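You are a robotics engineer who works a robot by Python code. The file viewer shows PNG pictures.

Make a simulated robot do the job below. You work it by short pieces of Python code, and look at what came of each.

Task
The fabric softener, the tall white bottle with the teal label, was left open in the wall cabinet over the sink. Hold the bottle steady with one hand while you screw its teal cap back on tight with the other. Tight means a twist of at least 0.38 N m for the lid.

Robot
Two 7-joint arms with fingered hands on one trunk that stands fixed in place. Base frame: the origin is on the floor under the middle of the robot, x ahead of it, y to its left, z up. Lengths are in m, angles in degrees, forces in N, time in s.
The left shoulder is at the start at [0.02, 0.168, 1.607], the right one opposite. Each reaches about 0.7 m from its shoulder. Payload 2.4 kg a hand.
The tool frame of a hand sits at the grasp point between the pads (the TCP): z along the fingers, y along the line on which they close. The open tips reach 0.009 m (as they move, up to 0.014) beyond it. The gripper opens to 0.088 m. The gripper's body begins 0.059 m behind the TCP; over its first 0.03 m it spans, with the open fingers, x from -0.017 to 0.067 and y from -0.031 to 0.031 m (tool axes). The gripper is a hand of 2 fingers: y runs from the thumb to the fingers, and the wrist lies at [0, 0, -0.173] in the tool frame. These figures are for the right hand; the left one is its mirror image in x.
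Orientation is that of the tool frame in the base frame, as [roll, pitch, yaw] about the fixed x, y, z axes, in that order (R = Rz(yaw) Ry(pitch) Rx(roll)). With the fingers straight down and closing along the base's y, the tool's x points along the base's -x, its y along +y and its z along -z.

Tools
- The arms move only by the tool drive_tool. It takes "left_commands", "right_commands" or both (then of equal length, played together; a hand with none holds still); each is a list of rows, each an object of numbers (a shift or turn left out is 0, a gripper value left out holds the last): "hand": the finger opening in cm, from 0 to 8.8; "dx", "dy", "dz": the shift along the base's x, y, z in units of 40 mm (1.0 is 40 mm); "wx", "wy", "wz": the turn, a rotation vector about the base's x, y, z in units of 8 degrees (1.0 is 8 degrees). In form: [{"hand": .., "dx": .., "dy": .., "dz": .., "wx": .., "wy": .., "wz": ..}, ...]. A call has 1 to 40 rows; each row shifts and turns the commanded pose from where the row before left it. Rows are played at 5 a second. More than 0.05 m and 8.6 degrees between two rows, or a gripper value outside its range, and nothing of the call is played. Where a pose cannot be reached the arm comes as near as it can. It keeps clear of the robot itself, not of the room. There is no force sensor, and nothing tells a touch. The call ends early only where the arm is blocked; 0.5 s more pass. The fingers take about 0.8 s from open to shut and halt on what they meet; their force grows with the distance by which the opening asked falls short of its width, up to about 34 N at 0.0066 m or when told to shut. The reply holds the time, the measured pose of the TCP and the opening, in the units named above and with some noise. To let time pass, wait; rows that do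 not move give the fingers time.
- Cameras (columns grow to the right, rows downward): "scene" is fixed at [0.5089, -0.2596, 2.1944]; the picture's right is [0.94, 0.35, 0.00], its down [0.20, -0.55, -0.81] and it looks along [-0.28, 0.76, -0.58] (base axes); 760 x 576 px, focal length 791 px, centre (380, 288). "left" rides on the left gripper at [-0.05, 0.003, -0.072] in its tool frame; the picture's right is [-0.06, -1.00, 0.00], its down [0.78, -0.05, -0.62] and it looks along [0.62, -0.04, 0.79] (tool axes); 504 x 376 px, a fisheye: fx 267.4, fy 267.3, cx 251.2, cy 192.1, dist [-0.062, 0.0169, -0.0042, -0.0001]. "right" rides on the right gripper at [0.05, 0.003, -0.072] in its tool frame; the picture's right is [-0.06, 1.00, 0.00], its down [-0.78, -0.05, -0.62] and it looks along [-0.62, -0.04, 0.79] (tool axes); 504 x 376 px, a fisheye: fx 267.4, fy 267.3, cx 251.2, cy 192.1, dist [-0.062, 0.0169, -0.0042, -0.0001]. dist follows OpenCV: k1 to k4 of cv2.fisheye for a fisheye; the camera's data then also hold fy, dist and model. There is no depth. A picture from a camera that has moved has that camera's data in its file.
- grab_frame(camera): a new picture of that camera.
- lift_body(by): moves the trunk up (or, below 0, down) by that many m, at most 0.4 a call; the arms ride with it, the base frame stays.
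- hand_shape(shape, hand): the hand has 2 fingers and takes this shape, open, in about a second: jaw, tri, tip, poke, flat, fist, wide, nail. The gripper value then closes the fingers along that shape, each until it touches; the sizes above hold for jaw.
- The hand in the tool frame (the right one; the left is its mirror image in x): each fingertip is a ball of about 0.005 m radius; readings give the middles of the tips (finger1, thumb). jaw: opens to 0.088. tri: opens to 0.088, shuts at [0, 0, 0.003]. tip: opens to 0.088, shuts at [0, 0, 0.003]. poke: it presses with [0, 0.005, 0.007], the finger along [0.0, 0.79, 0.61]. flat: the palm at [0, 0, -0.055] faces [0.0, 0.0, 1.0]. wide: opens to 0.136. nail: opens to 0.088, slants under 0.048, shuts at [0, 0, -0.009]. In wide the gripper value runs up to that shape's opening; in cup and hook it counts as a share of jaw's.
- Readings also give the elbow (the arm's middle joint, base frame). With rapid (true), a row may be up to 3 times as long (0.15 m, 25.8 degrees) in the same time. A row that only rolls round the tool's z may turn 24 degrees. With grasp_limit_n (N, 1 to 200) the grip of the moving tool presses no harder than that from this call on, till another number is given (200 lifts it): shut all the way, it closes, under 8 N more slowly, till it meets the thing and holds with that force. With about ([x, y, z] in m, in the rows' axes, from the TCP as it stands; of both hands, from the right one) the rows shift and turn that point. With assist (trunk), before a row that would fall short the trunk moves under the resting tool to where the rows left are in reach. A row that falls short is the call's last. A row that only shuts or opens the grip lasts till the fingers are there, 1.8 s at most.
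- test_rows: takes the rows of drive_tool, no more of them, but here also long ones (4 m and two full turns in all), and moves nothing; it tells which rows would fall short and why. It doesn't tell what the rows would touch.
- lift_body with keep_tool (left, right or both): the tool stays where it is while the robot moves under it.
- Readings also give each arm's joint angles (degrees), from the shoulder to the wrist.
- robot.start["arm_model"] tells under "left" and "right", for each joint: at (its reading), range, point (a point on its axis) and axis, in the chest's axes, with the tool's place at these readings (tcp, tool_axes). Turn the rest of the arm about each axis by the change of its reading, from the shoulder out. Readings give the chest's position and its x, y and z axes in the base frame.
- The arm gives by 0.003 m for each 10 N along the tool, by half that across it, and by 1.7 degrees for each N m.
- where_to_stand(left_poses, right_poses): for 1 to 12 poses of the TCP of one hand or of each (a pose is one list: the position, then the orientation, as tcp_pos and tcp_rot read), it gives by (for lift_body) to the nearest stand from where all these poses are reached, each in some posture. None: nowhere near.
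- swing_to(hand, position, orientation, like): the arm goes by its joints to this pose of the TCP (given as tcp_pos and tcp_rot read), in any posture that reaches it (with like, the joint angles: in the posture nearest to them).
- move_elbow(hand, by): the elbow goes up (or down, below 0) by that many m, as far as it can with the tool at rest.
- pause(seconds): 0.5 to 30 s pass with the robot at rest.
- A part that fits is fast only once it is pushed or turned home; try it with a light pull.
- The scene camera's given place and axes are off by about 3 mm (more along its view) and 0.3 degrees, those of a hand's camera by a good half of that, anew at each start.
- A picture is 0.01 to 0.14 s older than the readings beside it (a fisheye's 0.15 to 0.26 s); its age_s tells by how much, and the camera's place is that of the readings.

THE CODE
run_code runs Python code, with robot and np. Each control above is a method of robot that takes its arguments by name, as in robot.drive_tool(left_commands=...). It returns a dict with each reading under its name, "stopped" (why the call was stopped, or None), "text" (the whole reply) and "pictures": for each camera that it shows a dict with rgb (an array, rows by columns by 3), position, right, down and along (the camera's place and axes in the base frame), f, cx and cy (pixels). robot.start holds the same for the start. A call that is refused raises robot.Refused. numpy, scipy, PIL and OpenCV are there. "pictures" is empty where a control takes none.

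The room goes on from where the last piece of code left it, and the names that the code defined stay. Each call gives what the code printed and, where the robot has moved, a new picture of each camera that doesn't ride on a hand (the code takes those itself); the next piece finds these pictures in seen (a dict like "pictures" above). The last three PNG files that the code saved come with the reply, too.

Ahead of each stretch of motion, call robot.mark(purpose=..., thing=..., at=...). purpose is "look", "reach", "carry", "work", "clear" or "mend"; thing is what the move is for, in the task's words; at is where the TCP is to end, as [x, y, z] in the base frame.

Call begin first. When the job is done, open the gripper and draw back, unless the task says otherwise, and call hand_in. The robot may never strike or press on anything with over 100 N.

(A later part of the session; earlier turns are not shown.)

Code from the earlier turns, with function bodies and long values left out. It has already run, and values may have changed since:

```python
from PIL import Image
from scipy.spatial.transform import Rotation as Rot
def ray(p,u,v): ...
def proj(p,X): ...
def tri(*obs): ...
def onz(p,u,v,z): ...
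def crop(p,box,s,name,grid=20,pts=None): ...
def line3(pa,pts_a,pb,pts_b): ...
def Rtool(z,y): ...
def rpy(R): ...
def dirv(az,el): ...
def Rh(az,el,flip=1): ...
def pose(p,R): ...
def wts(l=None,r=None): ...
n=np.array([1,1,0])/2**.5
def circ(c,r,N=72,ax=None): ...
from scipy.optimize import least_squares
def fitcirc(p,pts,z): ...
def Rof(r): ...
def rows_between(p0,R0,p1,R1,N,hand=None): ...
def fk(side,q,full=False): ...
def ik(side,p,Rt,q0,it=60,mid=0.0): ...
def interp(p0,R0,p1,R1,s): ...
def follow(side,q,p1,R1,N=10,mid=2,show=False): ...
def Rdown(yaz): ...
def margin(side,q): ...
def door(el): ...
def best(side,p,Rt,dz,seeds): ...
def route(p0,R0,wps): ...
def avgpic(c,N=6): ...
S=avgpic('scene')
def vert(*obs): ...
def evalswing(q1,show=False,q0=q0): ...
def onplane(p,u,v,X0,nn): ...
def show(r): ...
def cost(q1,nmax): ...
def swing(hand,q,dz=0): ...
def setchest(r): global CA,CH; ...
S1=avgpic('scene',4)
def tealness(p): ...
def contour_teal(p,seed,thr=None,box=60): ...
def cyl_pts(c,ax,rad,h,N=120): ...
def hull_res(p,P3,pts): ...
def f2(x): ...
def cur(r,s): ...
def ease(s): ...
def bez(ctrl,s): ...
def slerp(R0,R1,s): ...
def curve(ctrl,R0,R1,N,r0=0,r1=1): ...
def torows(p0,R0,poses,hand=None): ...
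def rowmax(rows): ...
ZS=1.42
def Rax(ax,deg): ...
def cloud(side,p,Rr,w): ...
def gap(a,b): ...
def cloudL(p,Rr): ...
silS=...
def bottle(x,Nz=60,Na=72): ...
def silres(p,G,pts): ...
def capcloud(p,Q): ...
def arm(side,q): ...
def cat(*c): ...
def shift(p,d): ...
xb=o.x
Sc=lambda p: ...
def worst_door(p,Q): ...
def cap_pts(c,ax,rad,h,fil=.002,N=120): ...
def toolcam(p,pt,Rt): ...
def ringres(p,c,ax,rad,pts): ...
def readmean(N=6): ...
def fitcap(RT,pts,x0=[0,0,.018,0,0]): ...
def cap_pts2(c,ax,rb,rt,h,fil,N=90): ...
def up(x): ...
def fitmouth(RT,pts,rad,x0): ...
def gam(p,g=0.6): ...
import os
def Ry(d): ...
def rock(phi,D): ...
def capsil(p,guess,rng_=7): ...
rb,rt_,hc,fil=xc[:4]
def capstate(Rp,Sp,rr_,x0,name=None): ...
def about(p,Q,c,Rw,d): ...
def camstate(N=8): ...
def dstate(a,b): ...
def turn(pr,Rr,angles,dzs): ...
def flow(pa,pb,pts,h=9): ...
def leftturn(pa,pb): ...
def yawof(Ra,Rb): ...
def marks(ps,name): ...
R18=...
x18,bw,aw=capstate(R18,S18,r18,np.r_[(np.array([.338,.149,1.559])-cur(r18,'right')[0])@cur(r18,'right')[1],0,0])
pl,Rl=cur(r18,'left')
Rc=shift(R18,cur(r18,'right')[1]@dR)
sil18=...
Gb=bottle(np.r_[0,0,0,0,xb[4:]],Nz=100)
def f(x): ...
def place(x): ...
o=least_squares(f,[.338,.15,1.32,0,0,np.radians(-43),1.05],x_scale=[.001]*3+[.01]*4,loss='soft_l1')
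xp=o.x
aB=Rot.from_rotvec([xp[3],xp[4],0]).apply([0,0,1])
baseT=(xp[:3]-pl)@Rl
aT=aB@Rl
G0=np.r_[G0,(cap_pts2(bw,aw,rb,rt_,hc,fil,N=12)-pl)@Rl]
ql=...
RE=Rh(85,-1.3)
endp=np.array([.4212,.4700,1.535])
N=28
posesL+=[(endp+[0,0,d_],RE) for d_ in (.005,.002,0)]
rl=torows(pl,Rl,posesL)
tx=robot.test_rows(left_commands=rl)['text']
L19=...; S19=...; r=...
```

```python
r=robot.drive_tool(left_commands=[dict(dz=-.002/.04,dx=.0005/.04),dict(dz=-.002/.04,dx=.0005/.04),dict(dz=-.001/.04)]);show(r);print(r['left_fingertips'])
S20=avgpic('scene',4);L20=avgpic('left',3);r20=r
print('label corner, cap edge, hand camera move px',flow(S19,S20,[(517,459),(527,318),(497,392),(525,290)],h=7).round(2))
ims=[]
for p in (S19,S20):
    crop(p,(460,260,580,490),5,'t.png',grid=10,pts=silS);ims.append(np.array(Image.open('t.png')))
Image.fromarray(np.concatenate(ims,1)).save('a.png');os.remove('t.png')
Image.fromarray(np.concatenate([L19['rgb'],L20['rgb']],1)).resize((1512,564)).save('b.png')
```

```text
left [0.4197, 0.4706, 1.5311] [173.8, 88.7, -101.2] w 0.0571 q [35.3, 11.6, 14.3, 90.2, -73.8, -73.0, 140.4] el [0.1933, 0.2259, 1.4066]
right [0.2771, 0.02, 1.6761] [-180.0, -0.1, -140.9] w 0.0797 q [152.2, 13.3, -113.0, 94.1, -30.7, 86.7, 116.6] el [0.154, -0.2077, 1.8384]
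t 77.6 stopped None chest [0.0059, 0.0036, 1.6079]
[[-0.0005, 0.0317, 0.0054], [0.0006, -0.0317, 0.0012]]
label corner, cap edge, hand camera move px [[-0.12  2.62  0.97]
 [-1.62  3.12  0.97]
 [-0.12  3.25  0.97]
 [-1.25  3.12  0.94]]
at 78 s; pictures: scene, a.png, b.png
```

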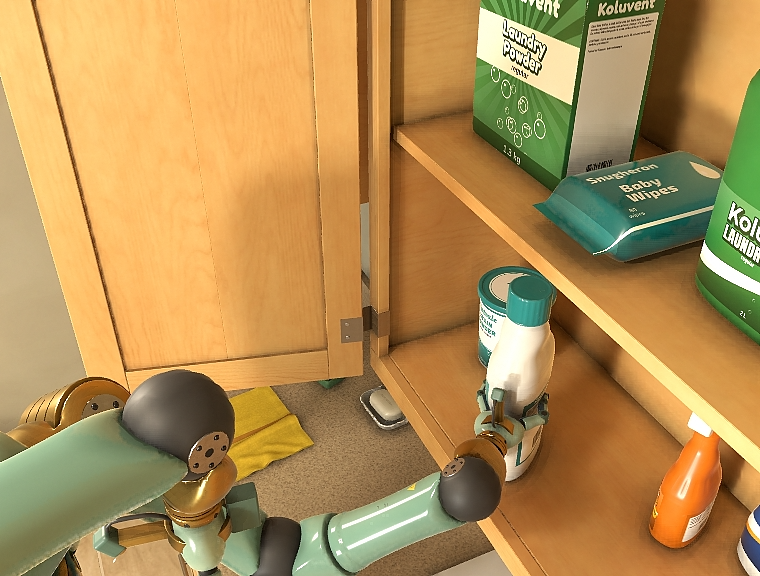

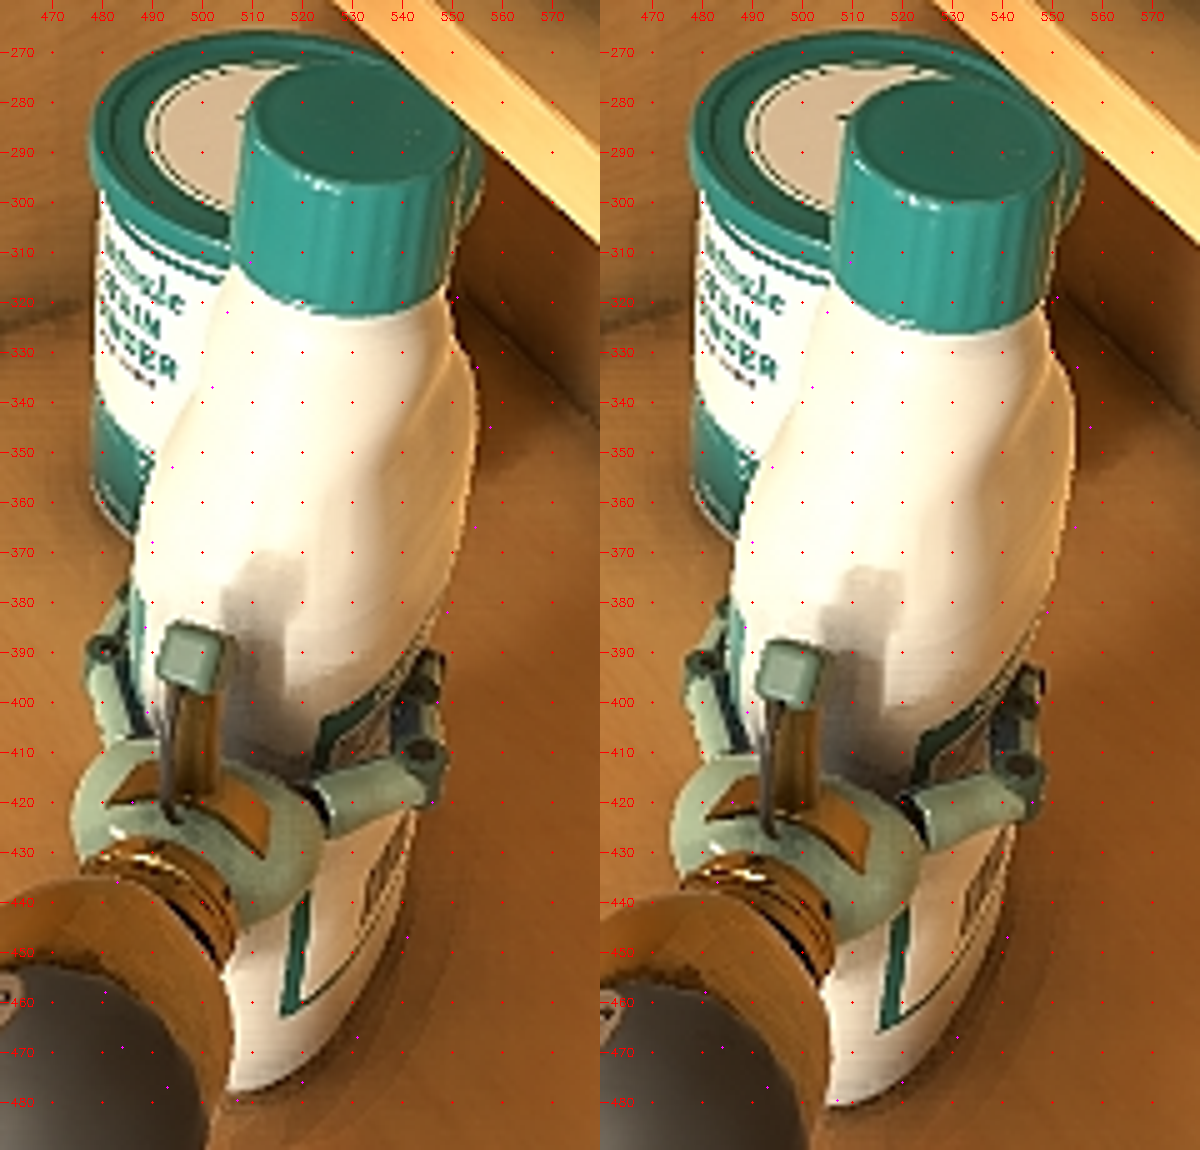

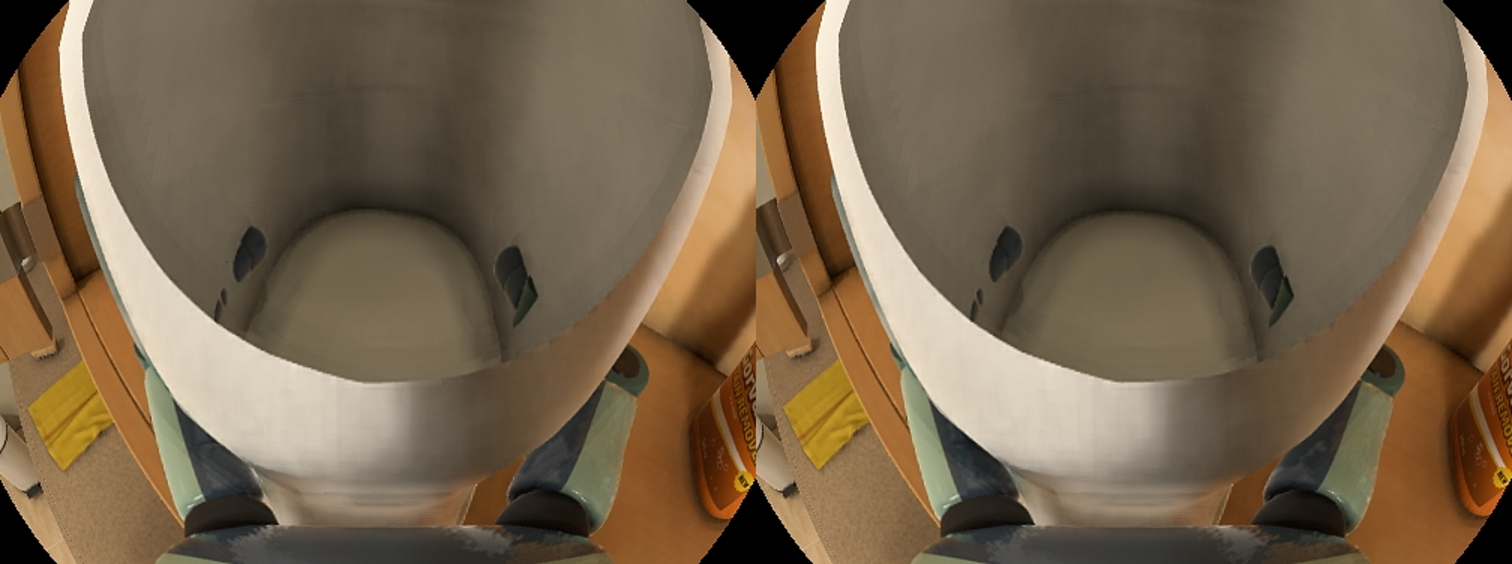

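```python
r=robot.drive_tool(left_commands=[dict(dz=-.002/.04),dict(dz=-.0015/.04)]);show(r);print(r['left_fingertips'])
S21=avgpic('scene',4);L21=avgpic('left',3);r21=r
print('label corner, cap edge, hand camera move px',flow(S20,S21,[(517,462),(526,321),(497,395),(524,293)],h=7).round(2))
Image.fromarray(np.concatenate([L20['rgb'],L21['rgb']],1)).resize((1512,564)).save('b.png')
```

```text
left [0.4197, 0.4695, 1.5287] [178.4, 88.8, -96.5] w 0.057 q [35.0, 11.6, 14.3, 90.0, -73.9, -72.8, 141.0] el [0.1931, 0.2277, 1.4076]
right [0.2768, 0.0198, 1.6762] [-180.0, -0.1, -140.9] w 0.0797 q [152.2, 13.3, -113.0, 94.1, -30.7, 86.7, 116.6] el [0.154, -0.2077, 1.8384]
t 78.2 stopped None chest [0.0055, 0.0034, 1.6079]
[[-0.0005, 0.0317, 0.0054], [0.0006, -0.0317, 0.0012]]
label corner, cap edge, hand camera move px [[ 0.12  1.25  0.97]
 [-0.38  0.    0.99]
 [ 0.    1.38  0.97]
 [ 0.    0.    0.99]]
at 78 s; pictures: scene, b.png
```

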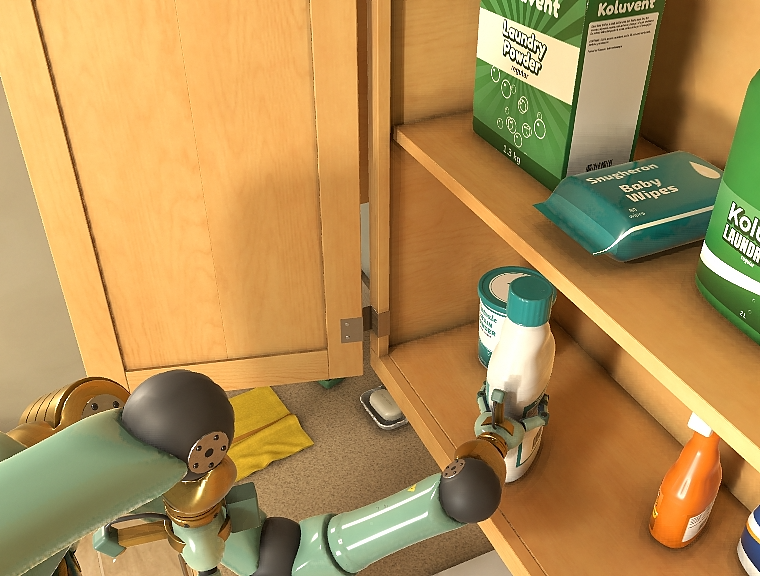

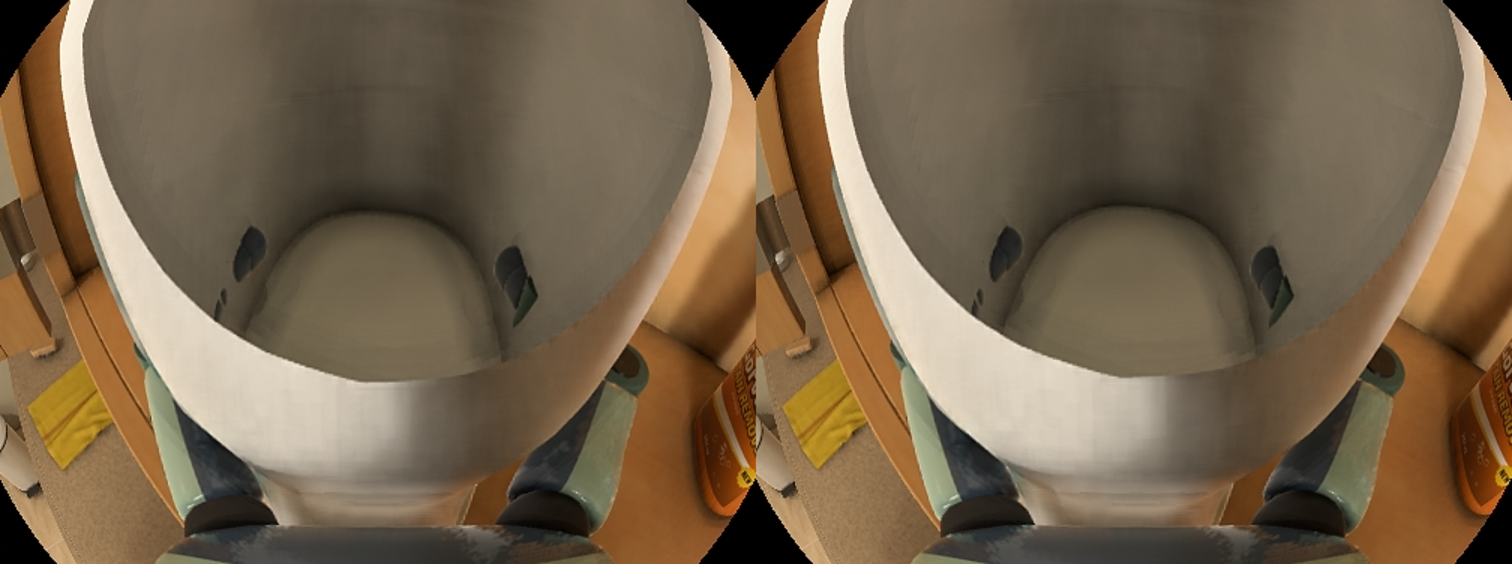

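```python
pl,Rl=cur(r,'left');zf=dirv(85,0);out=np.array([.385,.315,1.54])
poses=curve([pl,pl-.09*zf,pl-.12*zf+[0,0,.004],out],Rl,Rh(68,0),12,.55,1)
rows=[dict(hand=6.6),dict(hand=8.8)]+torows(pl,Rl,poses);print(rowmax(rows),[(((p-pl)@Rl).round(3)).tolist() for p,_ in poses])
tx=robot.test_rows(left_commands=rows)['text'];print(tx)
if 'every row is in reach' in tx:
    robot.mark(purpose='clear',thing='fabric softener bottle',at=[float(x) for x in out])
    r=robot.drive_tool(left_commands=rows);show(r)
    S22=avgpic('scene',4);L22=avgpic('left',3)
    ims=[]
    for p in (S1,S22):
        crop(p,(460,260,580,490),5,'t.png',grid=10,pts=silS);ims.append(np.array(Image.open('t.png')))
    Image.fromarray(np.concatenate(ims,1)).save('a.png');os.remove('t.png')
    crop(L22,(0,0,504,376),2,'b.png',grid=0)
    print('door, canister, spray, wipes px',flow(S,S22,[(350,328),(40,30),(490,330),(680,520),(640,190),(520,50)],h=8).round(2))
```

```text
(np.float64(0.0186), np.float64(4.08)) [[0.0, 0.0, -0.012], [0.0, 0.0, -0.028], [0.001, 0.0, -0.046], [0.0, 0.001, -0.065], [-0.0, 0.001, -0.082], [-0.001, 0.003, -0.098], [-0.002, 0.005, -0.113], [-0.003, 0.008, -0.125], [-0.005, 0.011, -0.136], [-0.006, 0.015, -0.145], [-0.007, 0.019, -0.152], [-0.008, 0.021, -0.157]]
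every row is in reach
left fingertips at the last pose, as now bent (base frame): [[0.357, 0.331, 1.538], [0.414, 0.305, 1.538]]
left [0.3851, 0.3161, 1.5367] [151.0, 89.7, -141.2] w 0.0872 q [20.0, -1.8, -1.7, 121.1, -74.7, -77.0, 126.8] el [0.1358, 0.1592, 1.3613]
right [0.2777, 0.0187, 1.6758] [-180.0, -0.1, -140.9] w 0.0797 q [152.0, 13.1, -113.0, 93.6, -30.8, 87.0, 116.4] el [0.1571, -0.2037, 1.8413]
t 82.9 stopped None chest [0.0048, 0.0018, 1.6063]
door, canister, spray, wipes px [[-0.25 -1.12  0.5 ]
 [ 0.    0.    1.  ]
 [ 0.    0.    0.99]
 [ 0.   -0.12  0.99]
 [ 0.    0.    0.99]
 [ 0.    0.    0.99]]
at 83 s; pictures: scene, a.png, b.png
```

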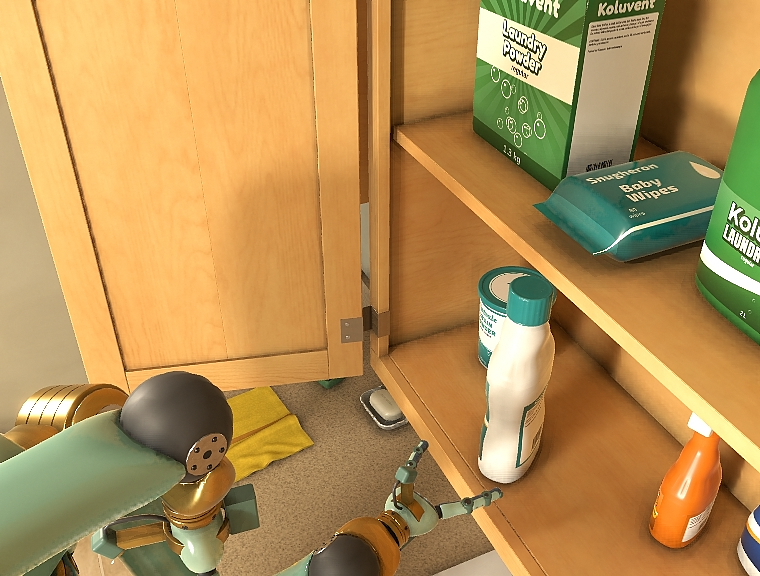

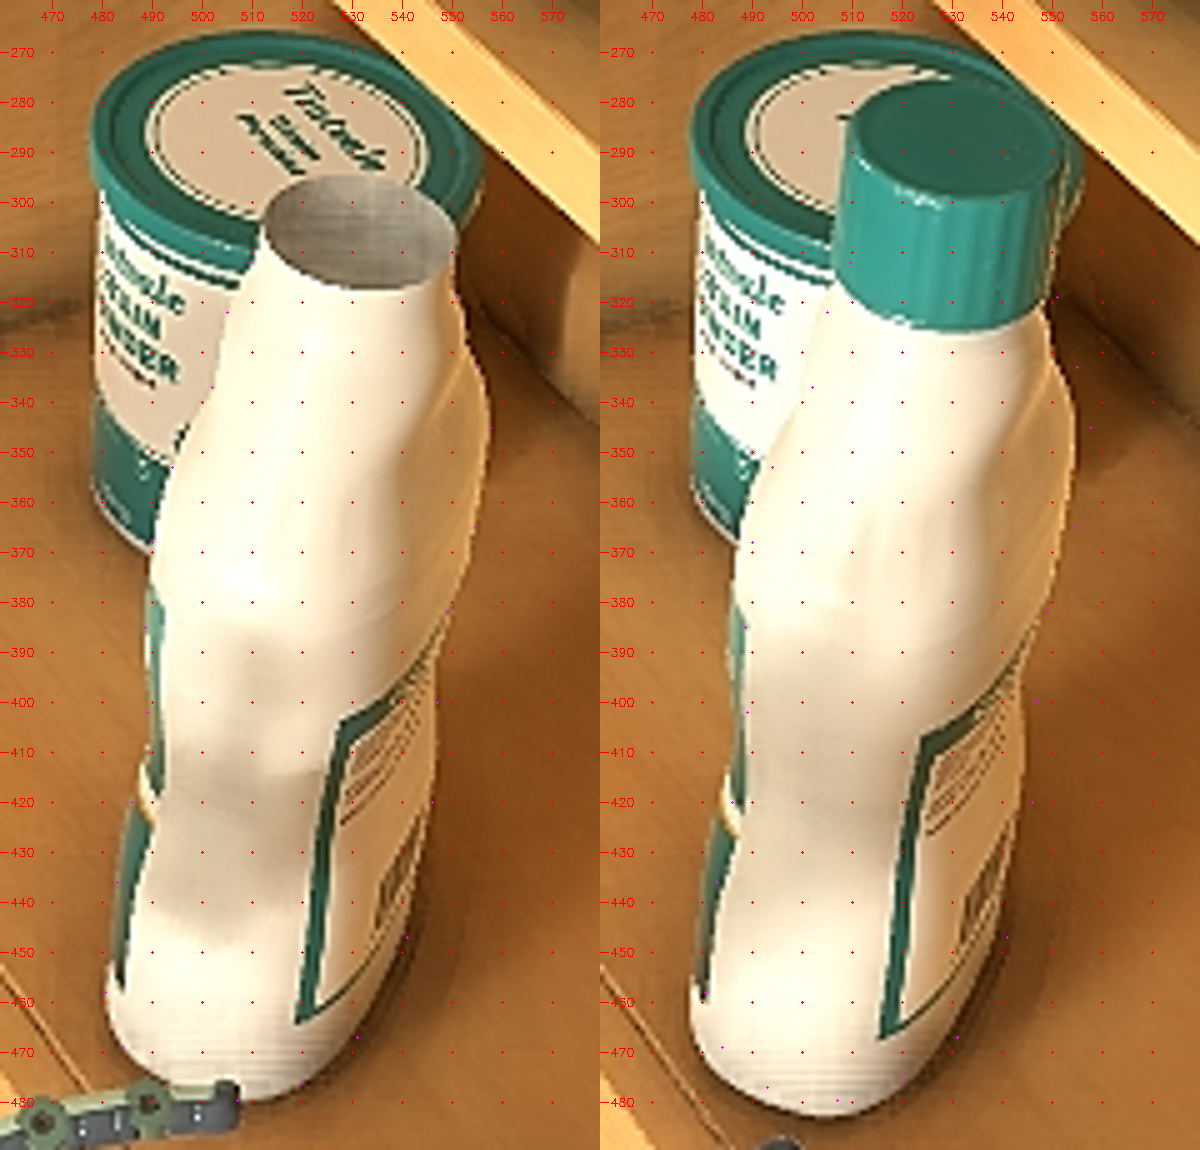

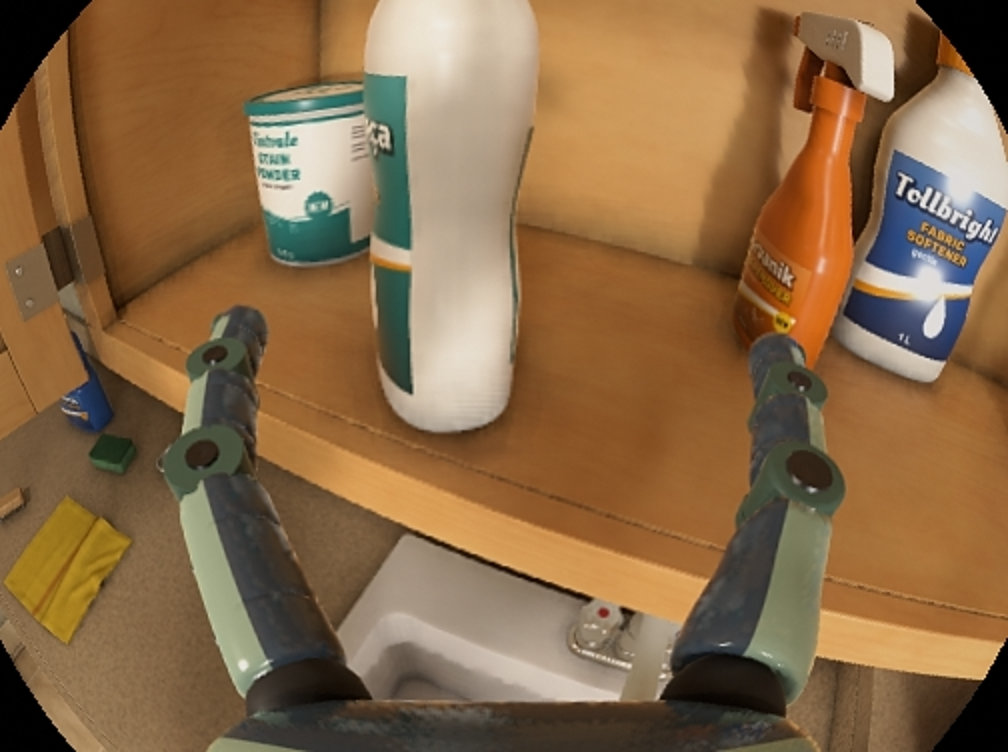

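Request:
hand_in()

```text
Handed in.
```

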